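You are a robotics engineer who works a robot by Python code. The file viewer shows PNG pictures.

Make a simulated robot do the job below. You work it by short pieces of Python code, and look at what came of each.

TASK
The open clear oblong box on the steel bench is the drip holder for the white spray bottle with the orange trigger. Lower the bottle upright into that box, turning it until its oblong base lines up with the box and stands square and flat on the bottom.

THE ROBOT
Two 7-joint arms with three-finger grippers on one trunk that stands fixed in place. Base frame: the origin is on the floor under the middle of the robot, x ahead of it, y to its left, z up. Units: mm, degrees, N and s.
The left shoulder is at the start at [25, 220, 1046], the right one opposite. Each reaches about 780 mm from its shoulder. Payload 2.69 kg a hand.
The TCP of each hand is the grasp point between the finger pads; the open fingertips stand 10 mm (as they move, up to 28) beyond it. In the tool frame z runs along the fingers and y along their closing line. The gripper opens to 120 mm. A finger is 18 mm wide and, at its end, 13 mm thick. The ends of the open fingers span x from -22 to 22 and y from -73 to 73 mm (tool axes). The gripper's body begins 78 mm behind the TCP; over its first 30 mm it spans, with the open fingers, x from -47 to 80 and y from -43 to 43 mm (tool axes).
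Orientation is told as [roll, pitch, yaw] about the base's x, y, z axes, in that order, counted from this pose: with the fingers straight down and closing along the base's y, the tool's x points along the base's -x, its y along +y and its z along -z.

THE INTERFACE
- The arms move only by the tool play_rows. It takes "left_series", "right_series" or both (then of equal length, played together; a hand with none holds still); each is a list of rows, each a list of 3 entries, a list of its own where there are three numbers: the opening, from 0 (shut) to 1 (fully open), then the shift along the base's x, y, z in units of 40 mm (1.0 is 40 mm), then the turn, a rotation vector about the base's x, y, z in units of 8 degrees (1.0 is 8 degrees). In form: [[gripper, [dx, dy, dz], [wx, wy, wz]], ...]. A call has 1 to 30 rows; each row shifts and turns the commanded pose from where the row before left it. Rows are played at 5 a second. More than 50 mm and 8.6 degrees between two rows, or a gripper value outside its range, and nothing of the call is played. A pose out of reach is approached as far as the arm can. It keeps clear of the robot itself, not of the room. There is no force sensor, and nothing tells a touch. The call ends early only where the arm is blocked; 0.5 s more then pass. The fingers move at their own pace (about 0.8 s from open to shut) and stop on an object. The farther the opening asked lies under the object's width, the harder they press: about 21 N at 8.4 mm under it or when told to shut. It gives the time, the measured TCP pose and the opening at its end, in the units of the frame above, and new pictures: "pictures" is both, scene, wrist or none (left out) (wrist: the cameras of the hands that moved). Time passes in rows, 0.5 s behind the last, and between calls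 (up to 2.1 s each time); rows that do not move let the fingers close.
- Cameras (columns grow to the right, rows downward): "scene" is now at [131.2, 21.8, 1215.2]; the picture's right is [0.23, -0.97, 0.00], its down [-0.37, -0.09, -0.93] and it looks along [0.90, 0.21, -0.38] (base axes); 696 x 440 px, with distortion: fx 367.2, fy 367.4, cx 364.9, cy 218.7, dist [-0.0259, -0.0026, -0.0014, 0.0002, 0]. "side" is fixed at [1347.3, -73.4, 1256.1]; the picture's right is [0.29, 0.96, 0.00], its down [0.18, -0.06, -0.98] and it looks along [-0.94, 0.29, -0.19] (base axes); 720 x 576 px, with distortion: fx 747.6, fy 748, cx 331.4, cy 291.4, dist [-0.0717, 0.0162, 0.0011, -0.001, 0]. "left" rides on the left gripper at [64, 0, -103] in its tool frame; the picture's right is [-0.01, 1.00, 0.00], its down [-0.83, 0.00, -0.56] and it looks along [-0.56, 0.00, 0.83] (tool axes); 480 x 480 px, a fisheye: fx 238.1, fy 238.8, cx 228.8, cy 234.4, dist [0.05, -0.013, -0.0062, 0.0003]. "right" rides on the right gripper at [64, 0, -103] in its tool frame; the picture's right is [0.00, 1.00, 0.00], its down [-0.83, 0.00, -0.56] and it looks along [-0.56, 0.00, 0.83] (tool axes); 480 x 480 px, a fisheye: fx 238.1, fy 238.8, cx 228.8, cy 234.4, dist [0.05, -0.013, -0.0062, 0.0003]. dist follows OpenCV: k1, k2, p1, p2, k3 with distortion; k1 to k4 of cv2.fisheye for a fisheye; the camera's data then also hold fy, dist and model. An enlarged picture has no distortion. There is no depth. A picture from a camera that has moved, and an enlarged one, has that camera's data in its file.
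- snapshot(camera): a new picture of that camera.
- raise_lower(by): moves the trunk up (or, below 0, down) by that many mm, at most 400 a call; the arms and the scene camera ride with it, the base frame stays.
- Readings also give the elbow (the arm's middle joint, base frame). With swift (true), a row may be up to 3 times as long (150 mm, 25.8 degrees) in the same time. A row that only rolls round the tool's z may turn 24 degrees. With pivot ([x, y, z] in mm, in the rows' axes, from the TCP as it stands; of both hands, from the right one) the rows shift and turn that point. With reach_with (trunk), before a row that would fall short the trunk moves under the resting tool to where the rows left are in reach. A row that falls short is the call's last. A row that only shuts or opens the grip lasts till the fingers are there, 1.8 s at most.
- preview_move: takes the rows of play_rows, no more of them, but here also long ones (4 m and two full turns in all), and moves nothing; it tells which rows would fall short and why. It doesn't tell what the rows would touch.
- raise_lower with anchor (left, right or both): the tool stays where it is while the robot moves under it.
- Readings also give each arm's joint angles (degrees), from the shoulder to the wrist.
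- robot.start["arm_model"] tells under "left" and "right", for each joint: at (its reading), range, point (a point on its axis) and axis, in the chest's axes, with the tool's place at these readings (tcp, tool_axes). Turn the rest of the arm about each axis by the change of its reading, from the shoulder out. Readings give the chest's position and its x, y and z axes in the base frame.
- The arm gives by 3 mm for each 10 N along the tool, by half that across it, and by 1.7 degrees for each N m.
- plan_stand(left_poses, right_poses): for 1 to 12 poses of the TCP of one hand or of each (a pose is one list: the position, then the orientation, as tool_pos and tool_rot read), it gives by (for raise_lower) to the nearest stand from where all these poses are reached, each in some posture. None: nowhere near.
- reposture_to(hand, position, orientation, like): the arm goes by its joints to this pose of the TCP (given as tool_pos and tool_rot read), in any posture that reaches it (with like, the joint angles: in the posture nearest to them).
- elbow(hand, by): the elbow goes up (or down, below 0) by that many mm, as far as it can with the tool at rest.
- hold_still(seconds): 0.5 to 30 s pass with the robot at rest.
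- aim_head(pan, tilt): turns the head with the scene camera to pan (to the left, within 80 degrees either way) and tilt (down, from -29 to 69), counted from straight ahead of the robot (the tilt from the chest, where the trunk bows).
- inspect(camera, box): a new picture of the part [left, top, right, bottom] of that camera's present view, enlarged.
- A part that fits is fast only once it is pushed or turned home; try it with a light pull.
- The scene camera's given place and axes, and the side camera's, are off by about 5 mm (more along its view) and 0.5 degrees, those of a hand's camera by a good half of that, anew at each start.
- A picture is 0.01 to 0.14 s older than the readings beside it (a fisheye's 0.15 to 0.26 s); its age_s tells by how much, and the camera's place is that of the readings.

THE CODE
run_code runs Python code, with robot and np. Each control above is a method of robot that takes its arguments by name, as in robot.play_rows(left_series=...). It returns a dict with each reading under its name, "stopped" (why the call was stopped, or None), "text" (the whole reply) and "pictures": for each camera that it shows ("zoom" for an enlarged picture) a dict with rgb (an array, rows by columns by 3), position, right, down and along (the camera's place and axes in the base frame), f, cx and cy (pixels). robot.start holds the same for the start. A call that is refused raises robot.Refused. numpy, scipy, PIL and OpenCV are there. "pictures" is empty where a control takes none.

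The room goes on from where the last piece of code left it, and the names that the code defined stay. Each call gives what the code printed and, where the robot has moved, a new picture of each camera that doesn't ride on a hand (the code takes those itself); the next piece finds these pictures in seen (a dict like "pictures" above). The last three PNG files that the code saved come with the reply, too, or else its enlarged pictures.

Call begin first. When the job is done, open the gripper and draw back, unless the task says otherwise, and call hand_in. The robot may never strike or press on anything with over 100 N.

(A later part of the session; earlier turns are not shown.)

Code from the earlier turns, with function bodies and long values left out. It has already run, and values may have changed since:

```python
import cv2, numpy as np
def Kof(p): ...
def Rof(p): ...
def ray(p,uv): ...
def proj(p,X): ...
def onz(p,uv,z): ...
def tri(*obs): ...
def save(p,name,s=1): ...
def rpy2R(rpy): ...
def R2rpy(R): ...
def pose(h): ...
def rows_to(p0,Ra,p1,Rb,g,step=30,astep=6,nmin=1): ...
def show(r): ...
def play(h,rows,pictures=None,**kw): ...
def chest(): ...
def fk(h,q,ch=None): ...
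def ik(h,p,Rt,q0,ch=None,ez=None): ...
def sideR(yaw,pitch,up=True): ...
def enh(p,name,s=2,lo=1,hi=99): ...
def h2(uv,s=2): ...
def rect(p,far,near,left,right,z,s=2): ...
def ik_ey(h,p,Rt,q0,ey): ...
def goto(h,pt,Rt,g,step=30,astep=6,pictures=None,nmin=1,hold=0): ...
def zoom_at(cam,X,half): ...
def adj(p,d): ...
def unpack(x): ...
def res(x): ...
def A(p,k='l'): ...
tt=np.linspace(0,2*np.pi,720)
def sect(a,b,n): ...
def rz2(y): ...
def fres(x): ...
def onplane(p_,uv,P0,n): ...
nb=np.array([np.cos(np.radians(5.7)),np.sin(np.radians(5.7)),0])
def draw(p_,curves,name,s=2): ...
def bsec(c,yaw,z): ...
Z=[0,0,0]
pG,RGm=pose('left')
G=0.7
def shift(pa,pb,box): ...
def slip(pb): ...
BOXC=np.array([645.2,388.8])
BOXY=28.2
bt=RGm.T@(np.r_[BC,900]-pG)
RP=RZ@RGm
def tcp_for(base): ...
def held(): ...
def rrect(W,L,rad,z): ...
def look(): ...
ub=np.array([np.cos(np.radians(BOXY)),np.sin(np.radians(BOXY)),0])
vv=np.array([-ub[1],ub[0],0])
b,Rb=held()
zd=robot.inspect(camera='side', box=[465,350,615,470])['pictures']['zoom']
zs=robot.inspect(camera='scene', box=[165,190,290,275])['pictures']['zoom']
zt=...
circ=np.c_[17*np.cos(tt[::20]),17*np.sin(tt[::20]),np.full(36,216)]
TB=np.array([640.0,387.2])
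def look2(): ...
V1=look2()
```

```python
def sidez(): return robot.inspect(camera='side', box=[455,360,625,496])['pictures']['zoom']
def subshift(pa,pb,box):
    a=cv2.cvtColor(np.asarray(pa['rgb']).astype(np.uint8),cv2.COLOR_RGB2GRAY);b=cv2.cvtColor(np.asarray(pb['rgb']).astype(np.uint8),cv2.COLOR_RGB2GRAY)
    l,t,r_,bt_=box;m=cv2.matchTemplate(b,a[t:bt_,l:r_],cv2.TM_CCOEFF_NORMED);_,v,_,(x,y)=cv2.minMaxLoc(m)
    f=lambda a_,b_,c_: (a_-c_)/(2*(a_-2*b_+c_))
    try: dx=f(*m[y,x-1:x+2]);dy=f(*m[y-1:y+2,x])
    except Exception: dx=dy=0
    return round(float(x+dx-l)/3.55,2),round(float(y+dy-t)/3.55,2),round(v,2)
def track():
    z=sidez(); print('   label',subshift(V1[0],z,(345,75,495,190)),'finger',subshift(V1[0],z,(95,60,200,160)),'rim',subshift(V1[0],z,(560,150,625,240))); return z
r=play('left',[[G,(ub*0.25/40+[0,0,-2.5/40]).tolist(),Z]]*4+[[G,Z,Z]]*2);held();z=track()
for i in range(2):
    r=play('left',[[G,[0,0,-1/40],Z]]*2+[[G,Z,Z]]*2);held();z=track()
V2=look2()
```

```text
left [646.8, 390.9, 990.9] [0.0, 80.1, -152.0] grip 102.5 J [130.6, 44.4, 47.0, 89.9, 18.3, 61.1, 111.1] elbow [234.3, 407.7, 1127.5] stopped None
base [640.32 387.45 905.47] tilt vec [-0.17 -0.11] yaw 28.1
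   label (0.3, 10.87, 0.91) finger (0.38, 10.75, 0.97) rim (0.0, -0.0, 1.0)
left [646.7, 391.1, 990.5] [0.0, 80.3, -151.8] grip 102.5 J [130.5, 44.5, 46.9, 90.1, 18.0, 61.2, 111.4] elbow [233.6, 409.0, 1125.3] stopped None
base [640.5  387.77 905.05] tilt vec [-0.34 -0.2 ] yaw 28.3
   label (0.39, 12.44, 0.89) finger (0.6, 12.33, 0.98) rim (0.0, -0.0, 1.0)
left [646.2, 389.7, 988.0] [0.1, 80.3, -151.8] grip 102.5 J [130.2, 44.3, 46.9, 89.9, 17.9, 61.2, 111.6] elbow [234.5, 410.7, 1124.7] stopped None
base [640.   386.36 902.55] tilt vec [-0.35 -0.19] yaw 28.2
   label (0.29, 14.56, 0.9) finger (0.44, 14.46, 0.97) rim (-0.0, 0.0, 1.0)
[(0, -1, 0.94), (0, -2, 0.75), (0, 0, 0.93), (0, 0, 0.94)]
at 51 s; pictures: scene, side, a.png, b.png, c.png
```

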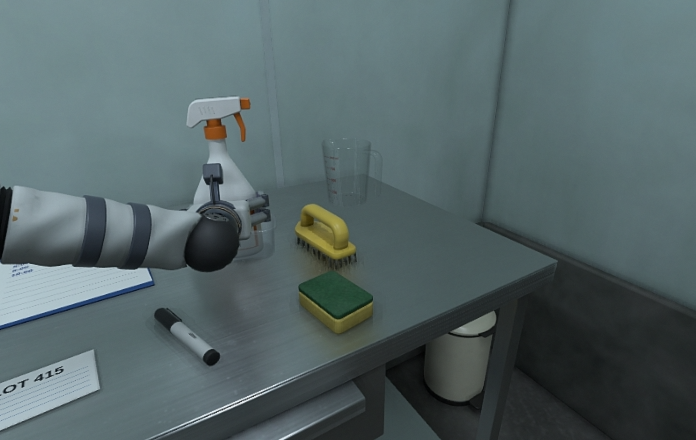

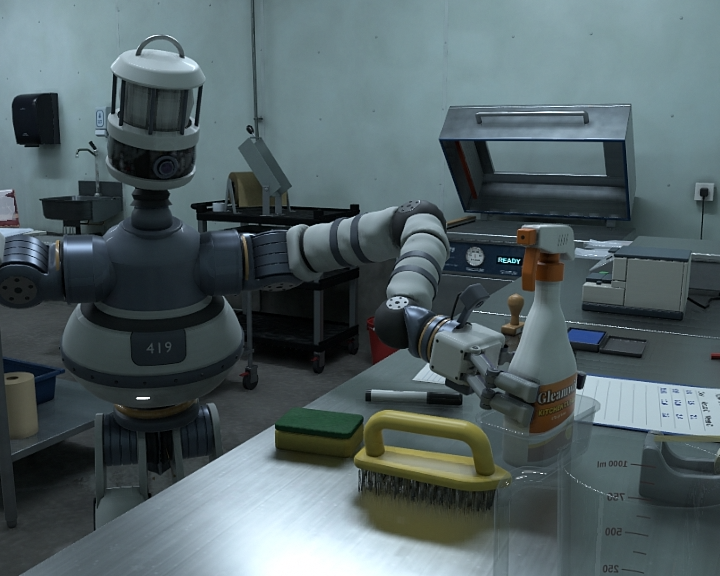

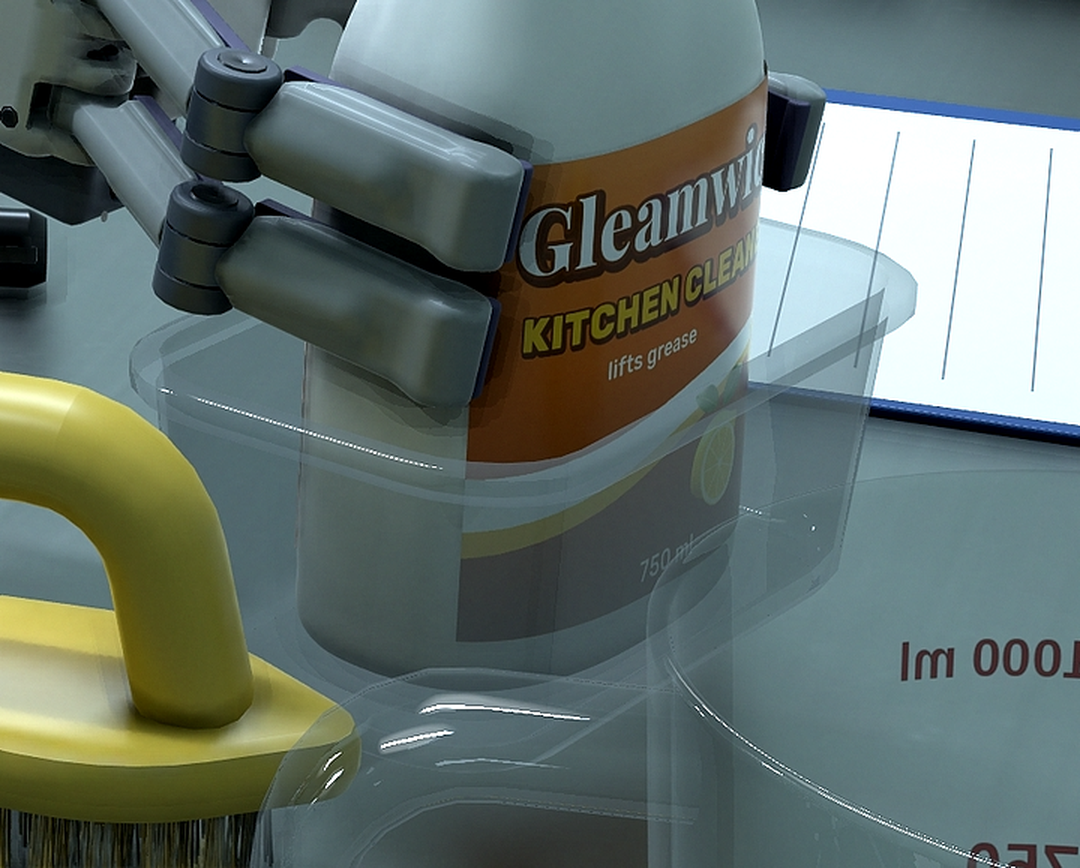

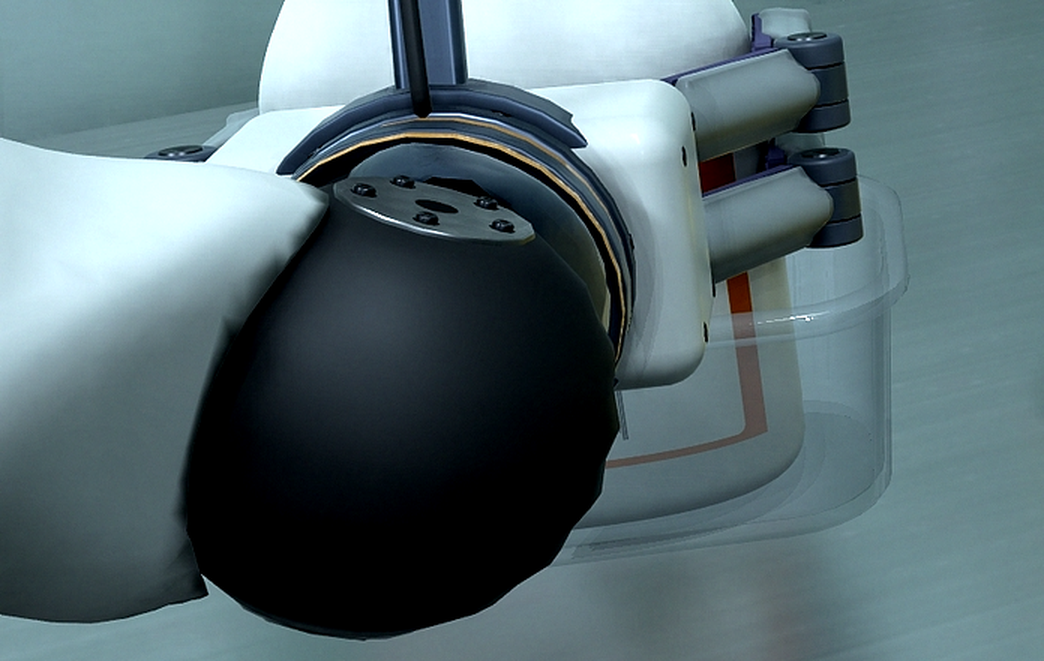

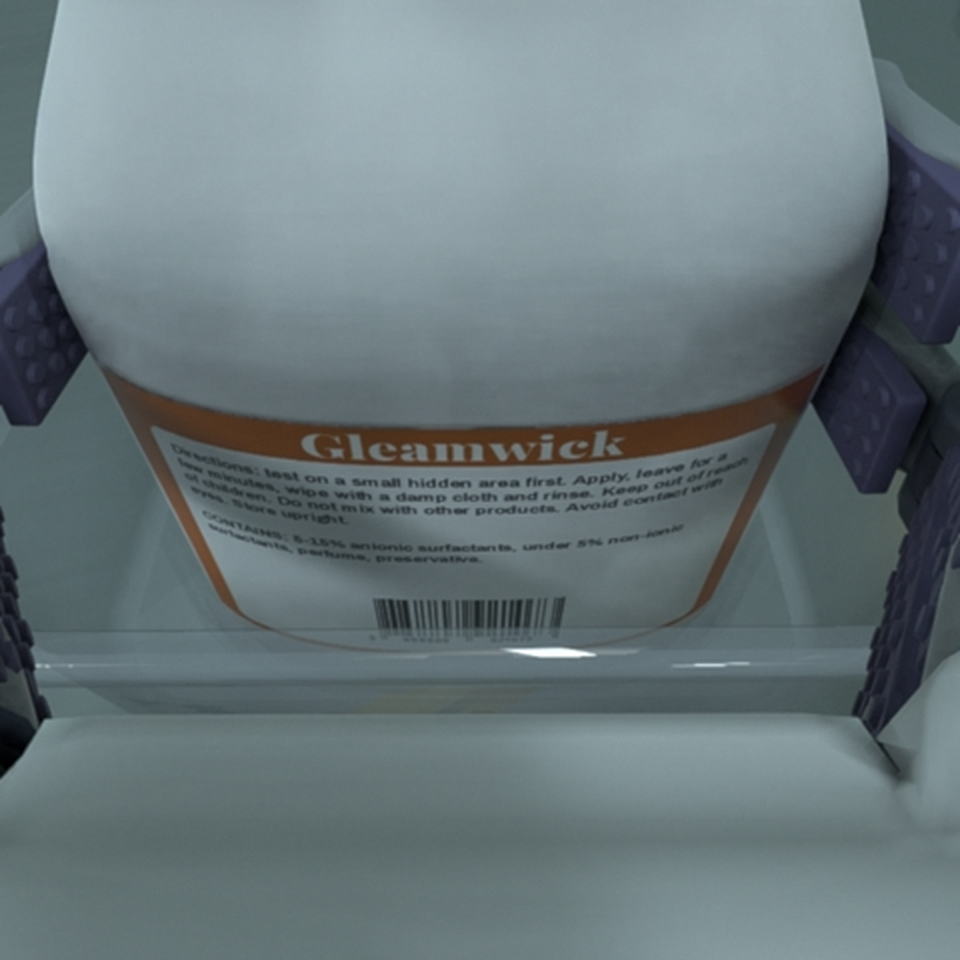

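```python
prev=14.56
for i in range(4):
    r=play('left',[[G,[0,0,-0.6/40],Z]]*2+[[G,Z,Z]]*2);held();z=track()
    cur=subshift(V1[0],z,(345,75,495,190))[1]
    if cur-prev<0.35: print('stopped moving');break
    prev=cur
```

```text
left [645.9, 389.7, 988.0] [0.3, 80.3, -151.6] grip 102.5 J [130.1, 44.3, 46.9, 89.9, 17.7, 61.2, 111.8] elbow [234.5, 410.7, 1124.7] stopped None
base [639.73 386.31 902.55] tilt vec [-0.37 -0.16] yaw 28.2
   label (0.1, 14.49, 0.87) finger (0.26, 14.42, 0.98) rim (-0.02, 0.0, 1.0)
stopped moving
at 52 s; pictures: scene, side, 104_zoom.png
```

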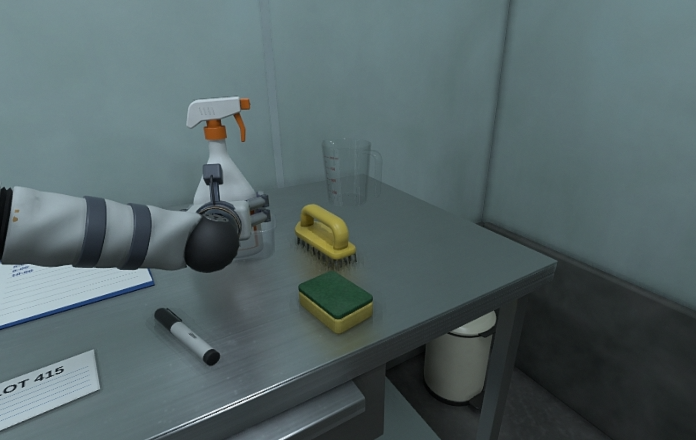

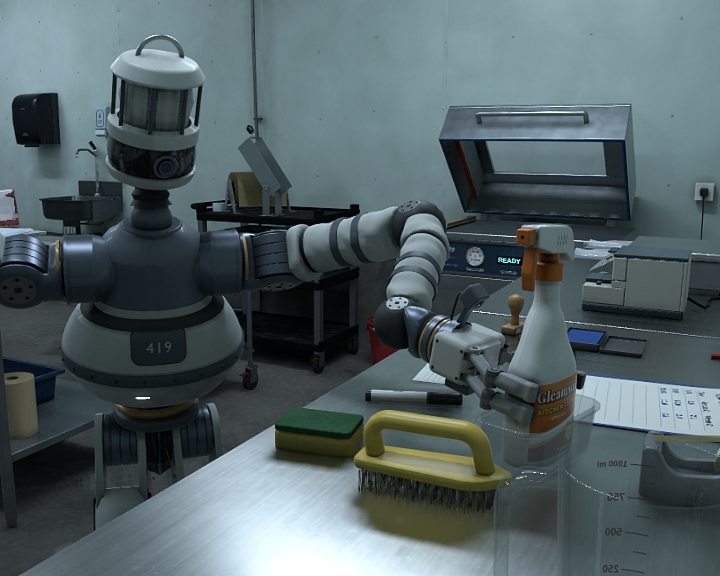

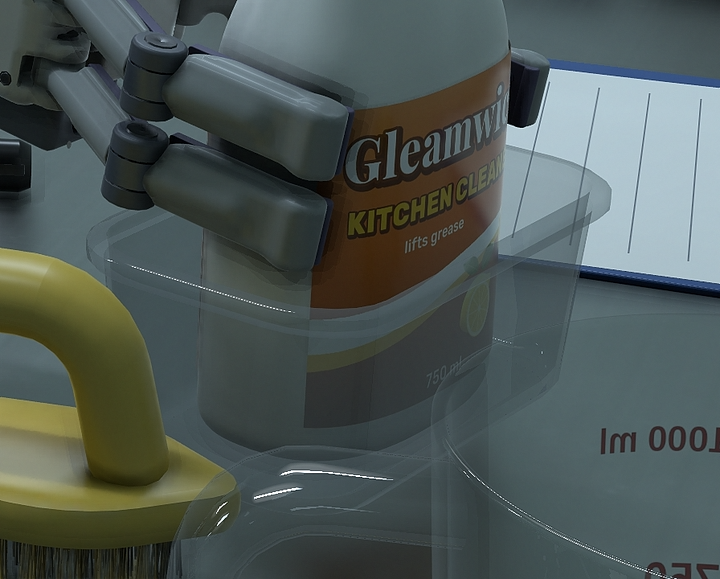

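```python
r=play('left',[[G,[0,0,-0.6/40],Z]]*2+[[G,Z,Z]]*2);held();z=track()
```

```text
left [646.5, 390.6, 987.8] [0.3, 80.3, -151.6] grip 102.5 J [130.0, 44.3, 46.9, 89.9, 17.6, 61.3, 111.8] elbow [234.5, 410.7, 1124.7] stopped None
base [640.33 387.21 902.35] tilt vec [-0.37 -0.16] yaw 28.2
   label (-0.22, 14.38, 0.9) finger (-0.0, 14.39, 0.98) rim (-0.05, -0.02, 0.99)
at 53 s; pictures: scene, side, 107_zoom.png
```

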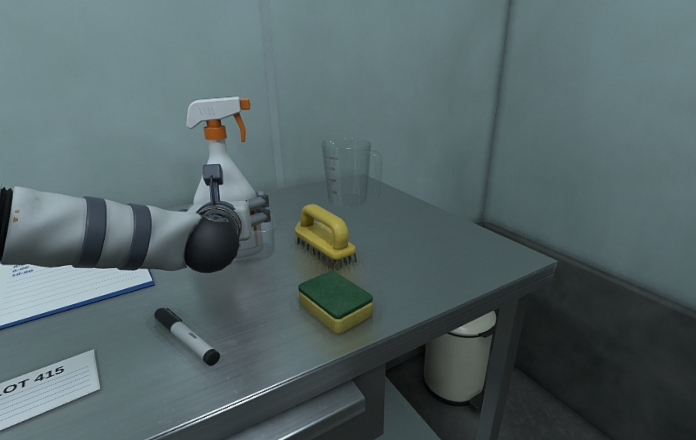

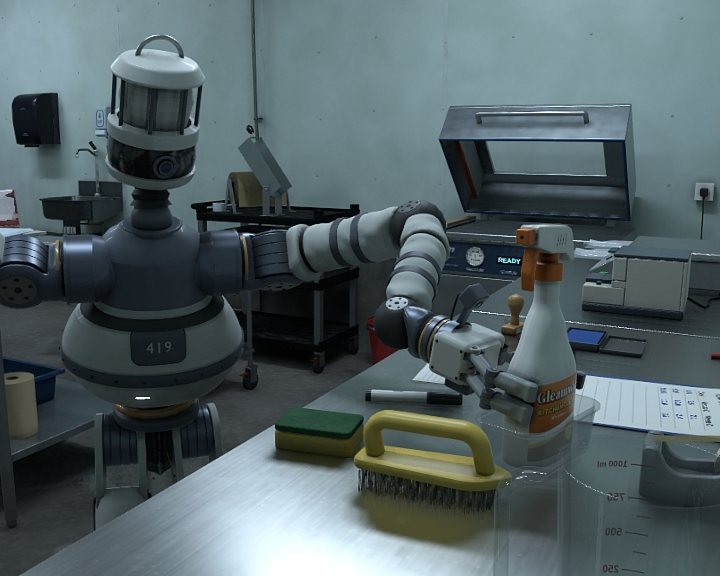

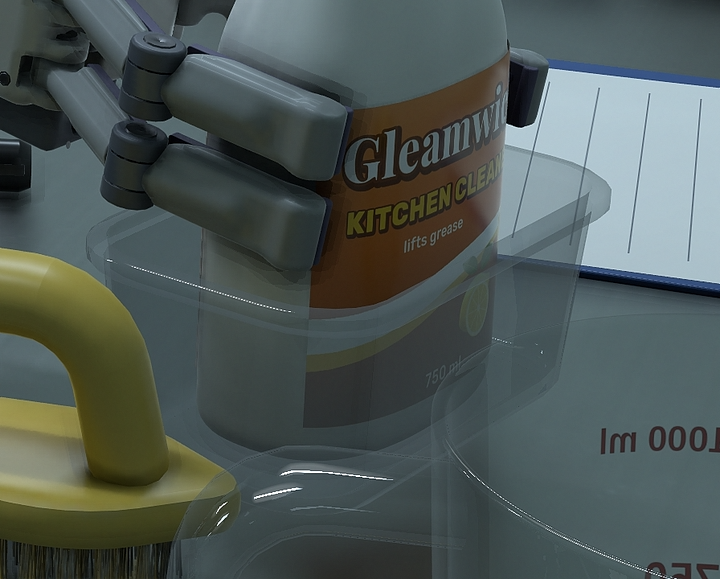

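```python
r=play('left',[[G,[0,0,0.6/40],Z]]*2+[[G,Z,Z],[0.82,Z,Z],[0.82,Z,Z],[0.86,Z,Z],[0.86,Z,Z],[0.9,Z,Z],[0.9,Z,Z],[0.95,Z,Z],[1.0,Z,Z],[1.0,Z,Z],[1.0,Z,Z]]);held();z=track()
V3=look2()
```

```text
left [646.7, 391.6, 986.1] [0.2, 79.7, -151.7] grip 119.5 J [130.0, 44.2, 47.0, 89.6, 18.2, 60.9, 111.5] elbow [235.6, 406.2, 1123.4] stopped None
base [639.73 387.81 900.73] tilt vec [0.17 0.11] yaw 28.2
   label (-0.34, 14.32, 0.87) finger (-11.79, 14.64, 0.9) rim (-0.11, -0.06, 0.98)
[(-1, -2, 0.94), (-1, -5, 0.65), (-1, -2, 0.76), (-1, -2, 0.93)]
at 57 s; pictures: scene, side, a.png, b.png, c.png
```

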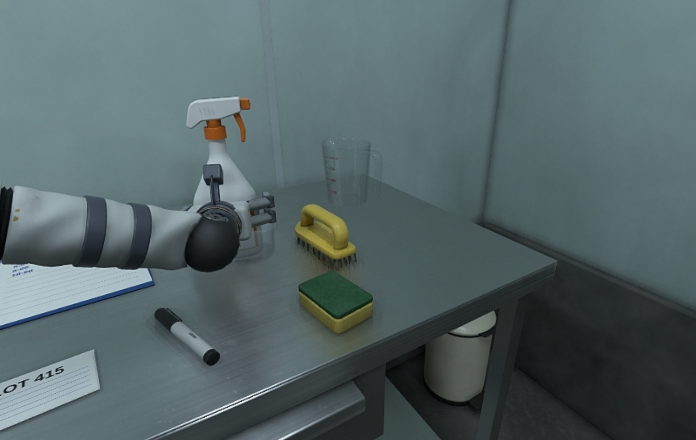

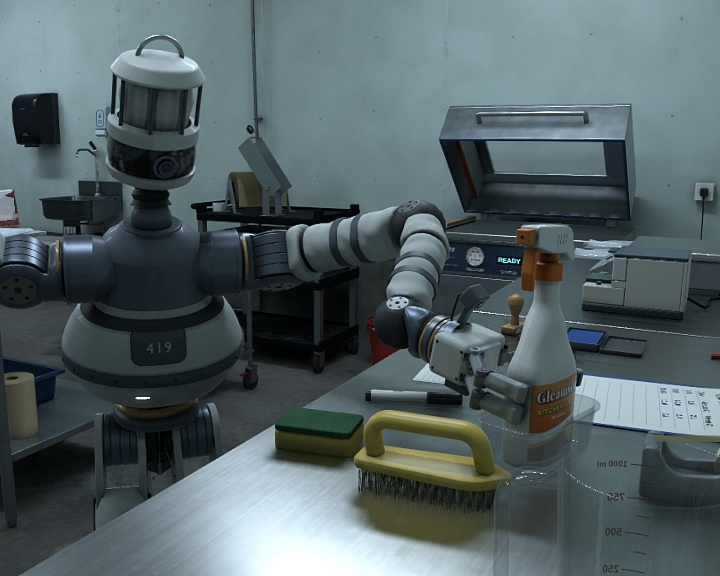

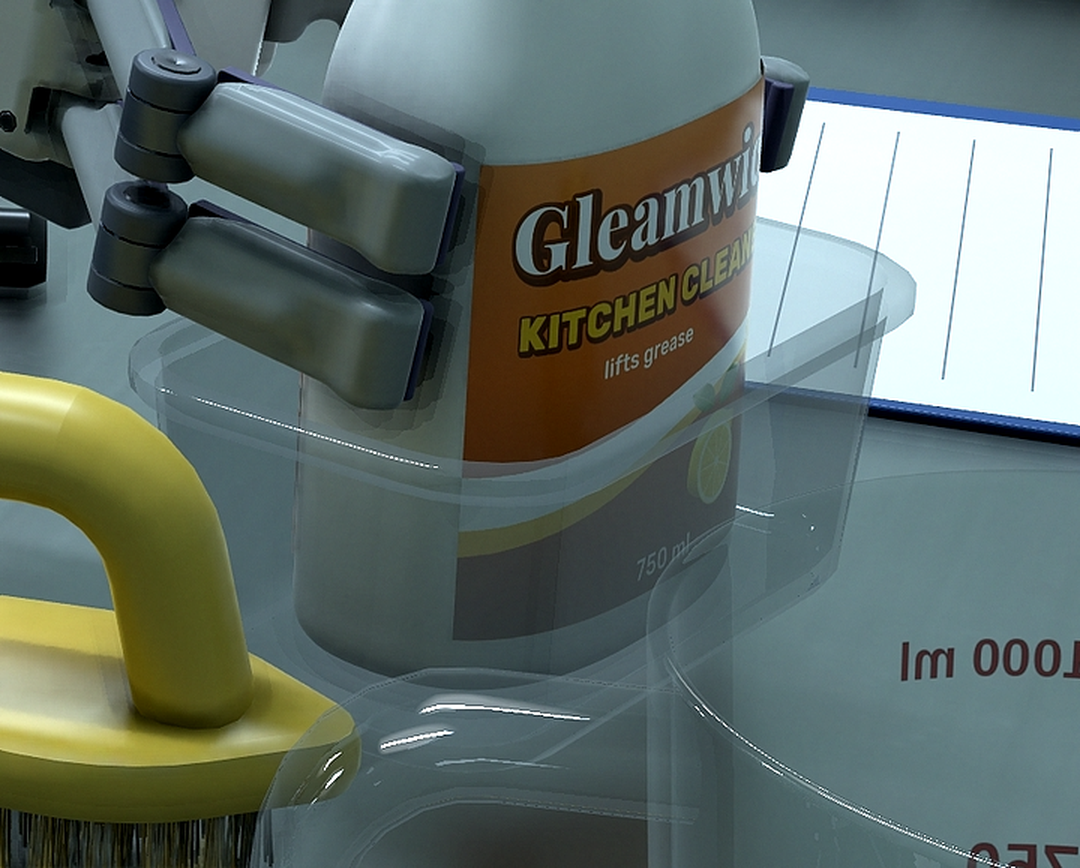

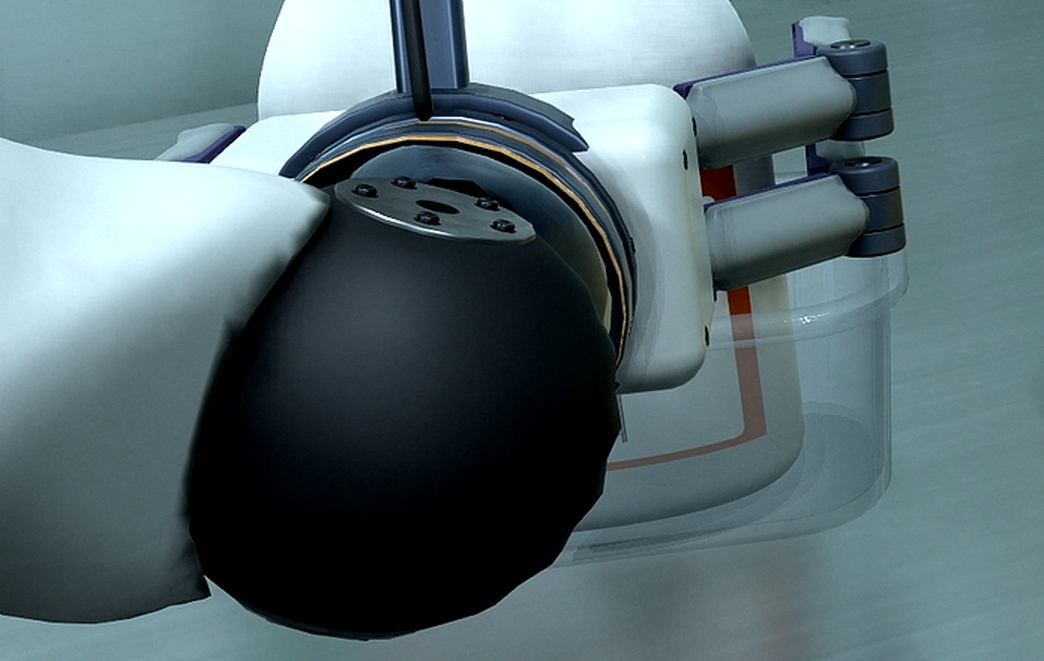

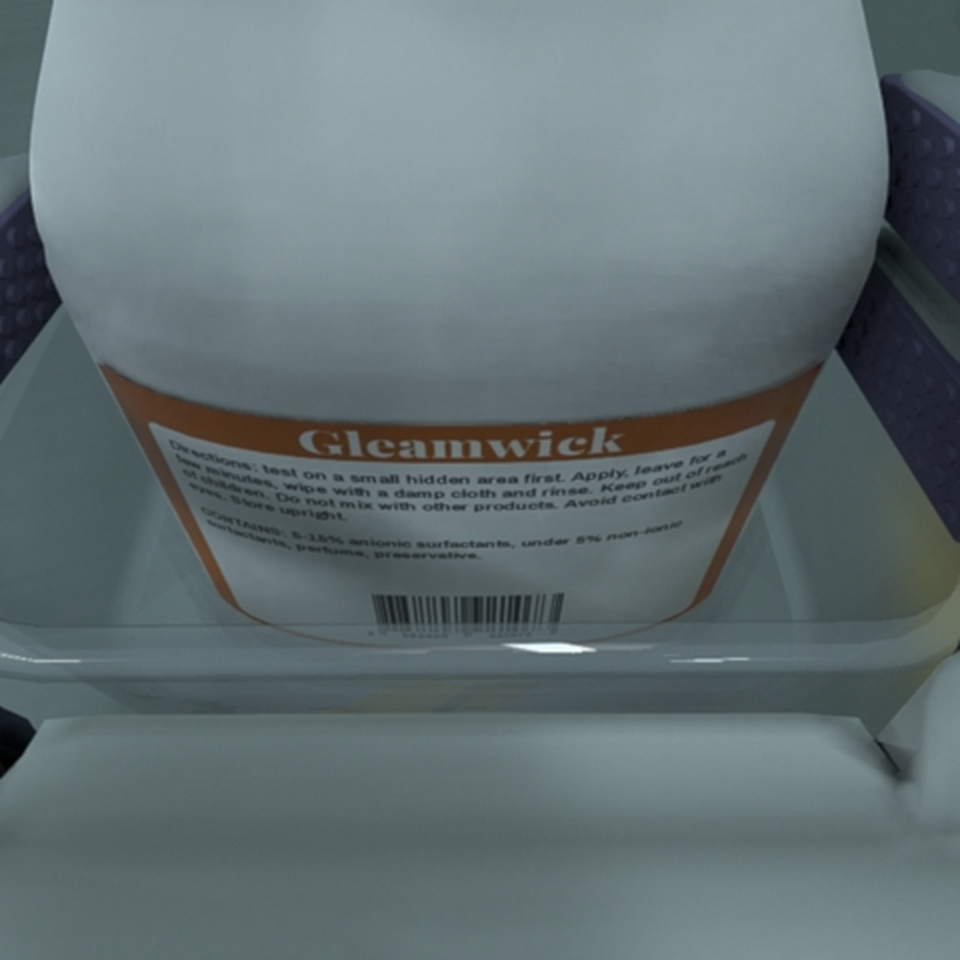

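```python
r=play('left',[[1.0,[0,0,5/40],Z]]*4+[[1.0,((-ub*8+[0,0,3])/40).tolist(),Z]]*8+[[1.0,((-ub*15+[0,0,10])/40).tolist(),Z]]*3+[[1.0,Z,Z]]*2)
z=track()
ZE1=zoom_at('left',[643,389,950],105);save(ZE1,'a.png',2)
```

```text
left [550.9, 339.8, 1059.4] [0.3, 79.7, -151.6] grip 119.5 J [146.5, 51.1, 49.1, 117.6, 27.4, 80.0, 105.1] elbow [185.5, 433.0, 1167.1] stopped None
   label (-0.34, 14.32, 0.87) finger (-8.22, 94.1, 0.47) rim (-0.1, -0.06, 0.98)
at 61 s; pictures: scene, side, a.png
```

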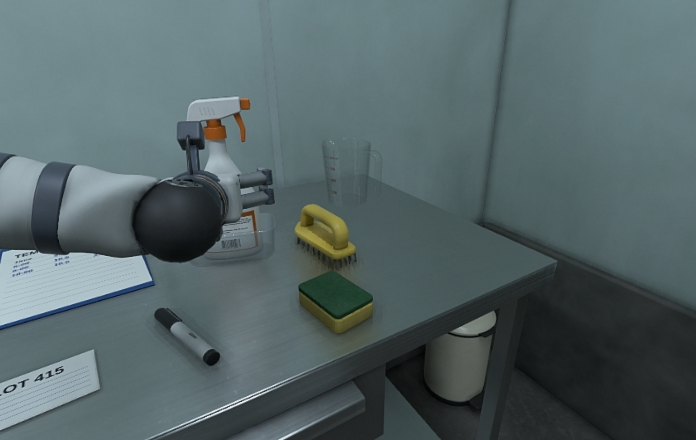

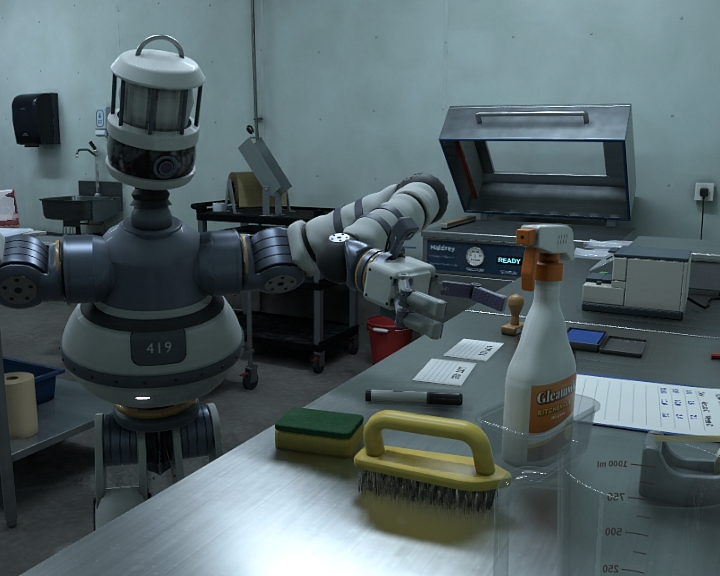

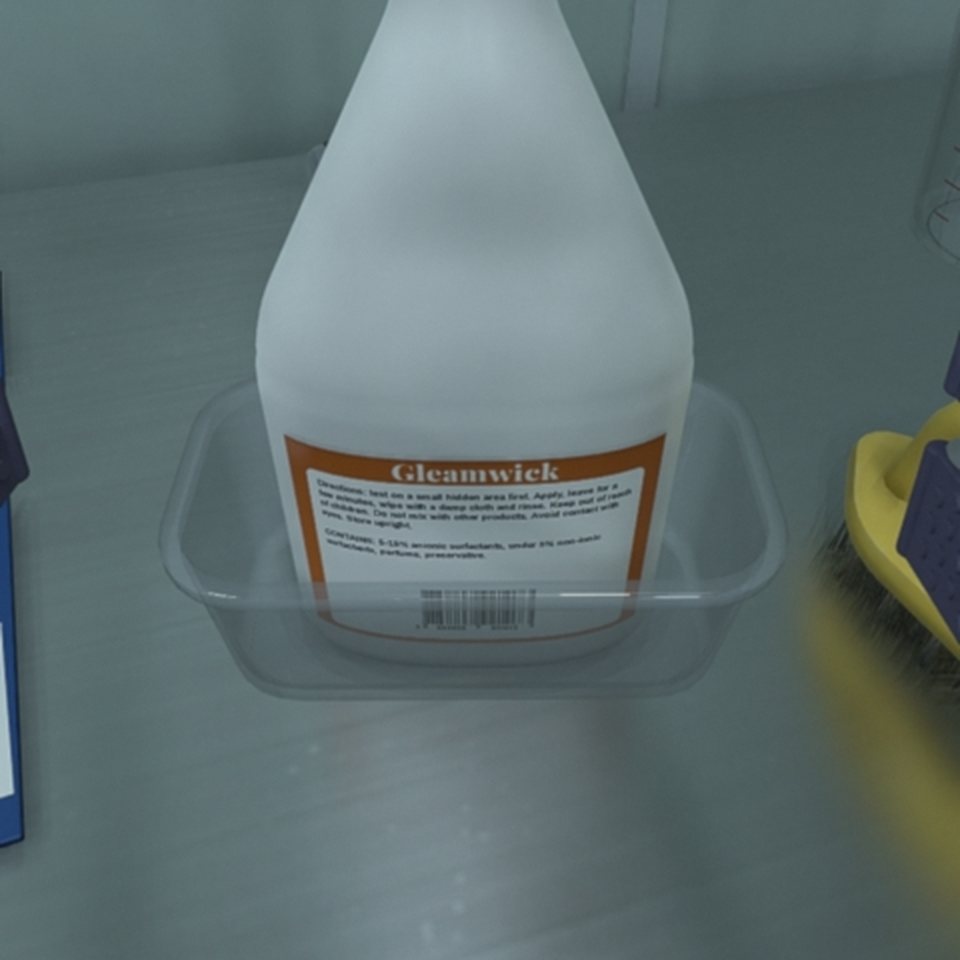

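```python
a_,b_=onz(A(ZE1),h2((284,434)),988.5),onz(A(ZE1),h2((666,433)),988.5)
c_,d_=onz(A(ZE1),h2((290,698)),901),onz(A(ZE1),h2((670,697)),901)
print('bottle yaw',np.degrees(np.arctan2(*(a_-b_)[1::-1]))-90,'box yaw',np.degrees(np.arctan2(*(c_-d_)[1::-1]))-90,'lengthwise offset',((a_+b_)/2-(c_+d_)/2)@vv)
r=goto('left',[490,450,1190],sideR(28,10),1.0,step=20,hold=1)
robot.hold_still(seconds=2)
z=track()
zs=robot.inspect(camera='scene', box=[110,85,390,285])['pictures']['zoom'];save(zs,'a.png',1.5)
zd=robot.inspect(camera='side', box=[380,215,720,487])['pictures']['zoom'];save(zd,'b.png',1.5)
```

```text
bottle yaw 28.29916176185955 box yaw 28.2531172673241 lengthwise offset 0.916830640297303
left [488.1, 450.7, 1192.3] [-1.1, 80.3, -153.3] grip 119.5 J [151.8, 74.9, 75.6, 114.2, 41.1, 76.3, 63.5] elbow [100.5, 493.9, 1115.1] stopped None
   label (-0.34, 14.32, 0.87) finger (-8.96, 94.09, 0.48) rim (-0.11, -0.08, 0.96)
at 66 s; pictures: scene, side, a.png, b.png
```

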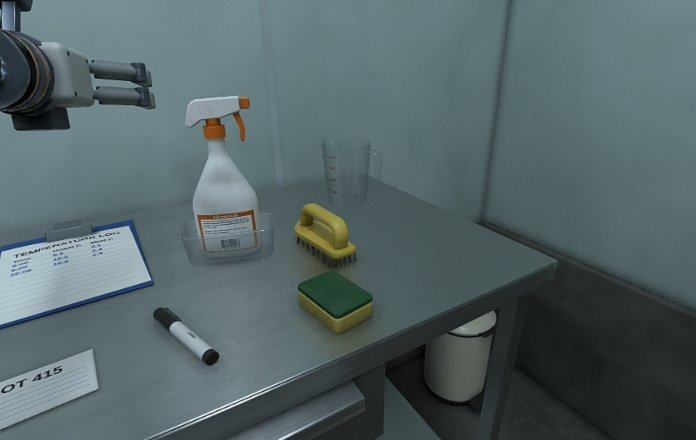

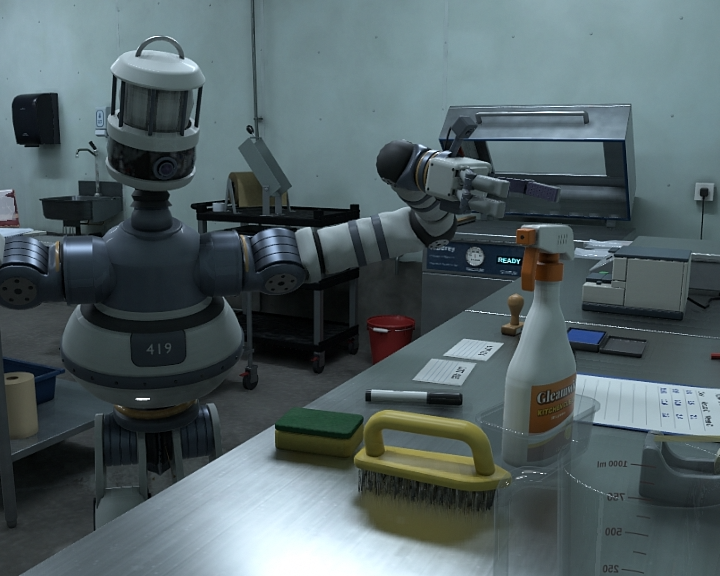

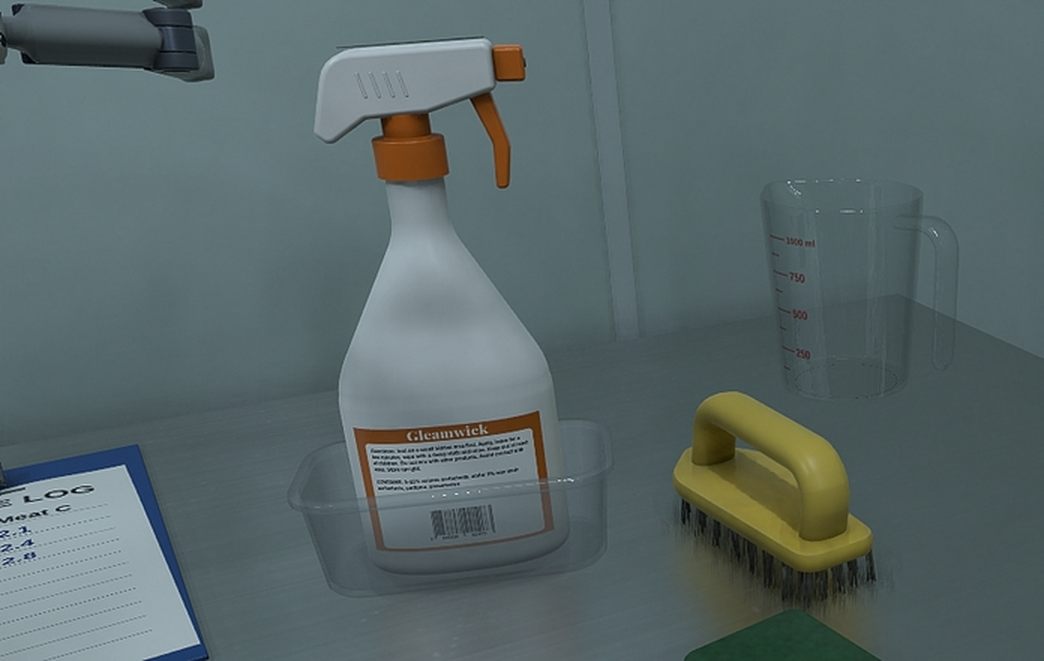

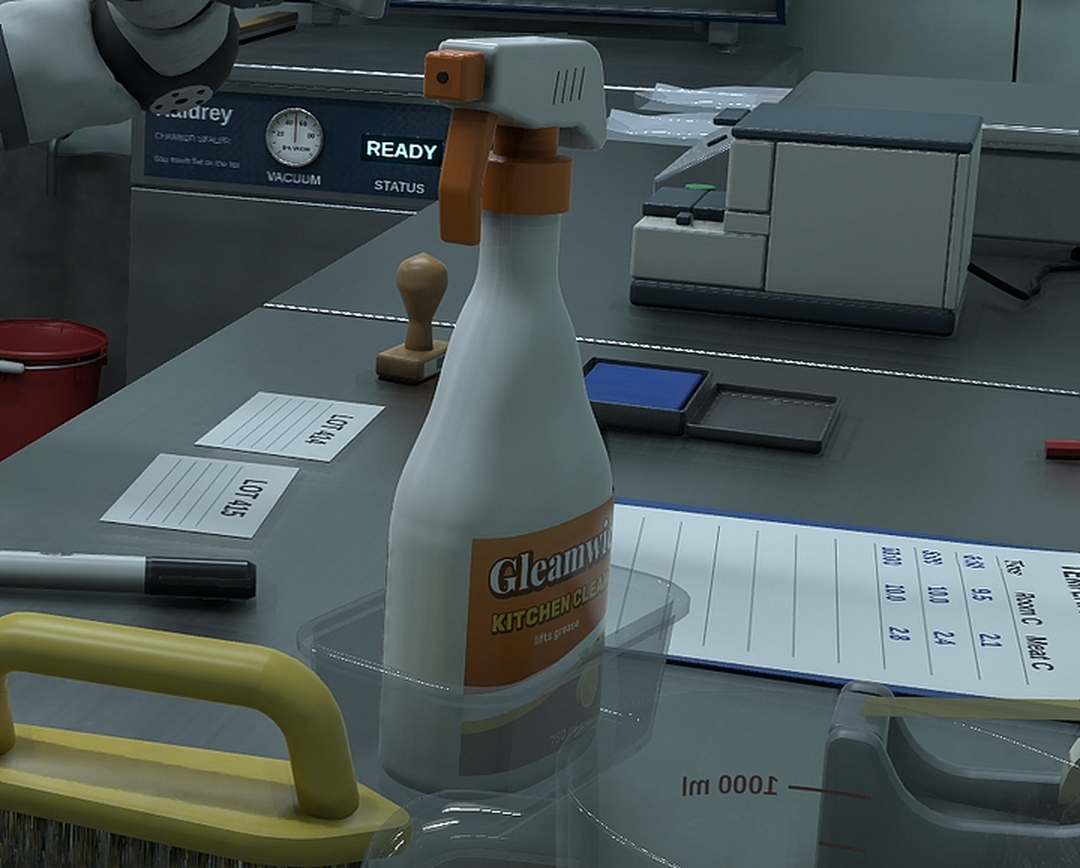

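Request:
hand_in()

```text
Handed in.
```

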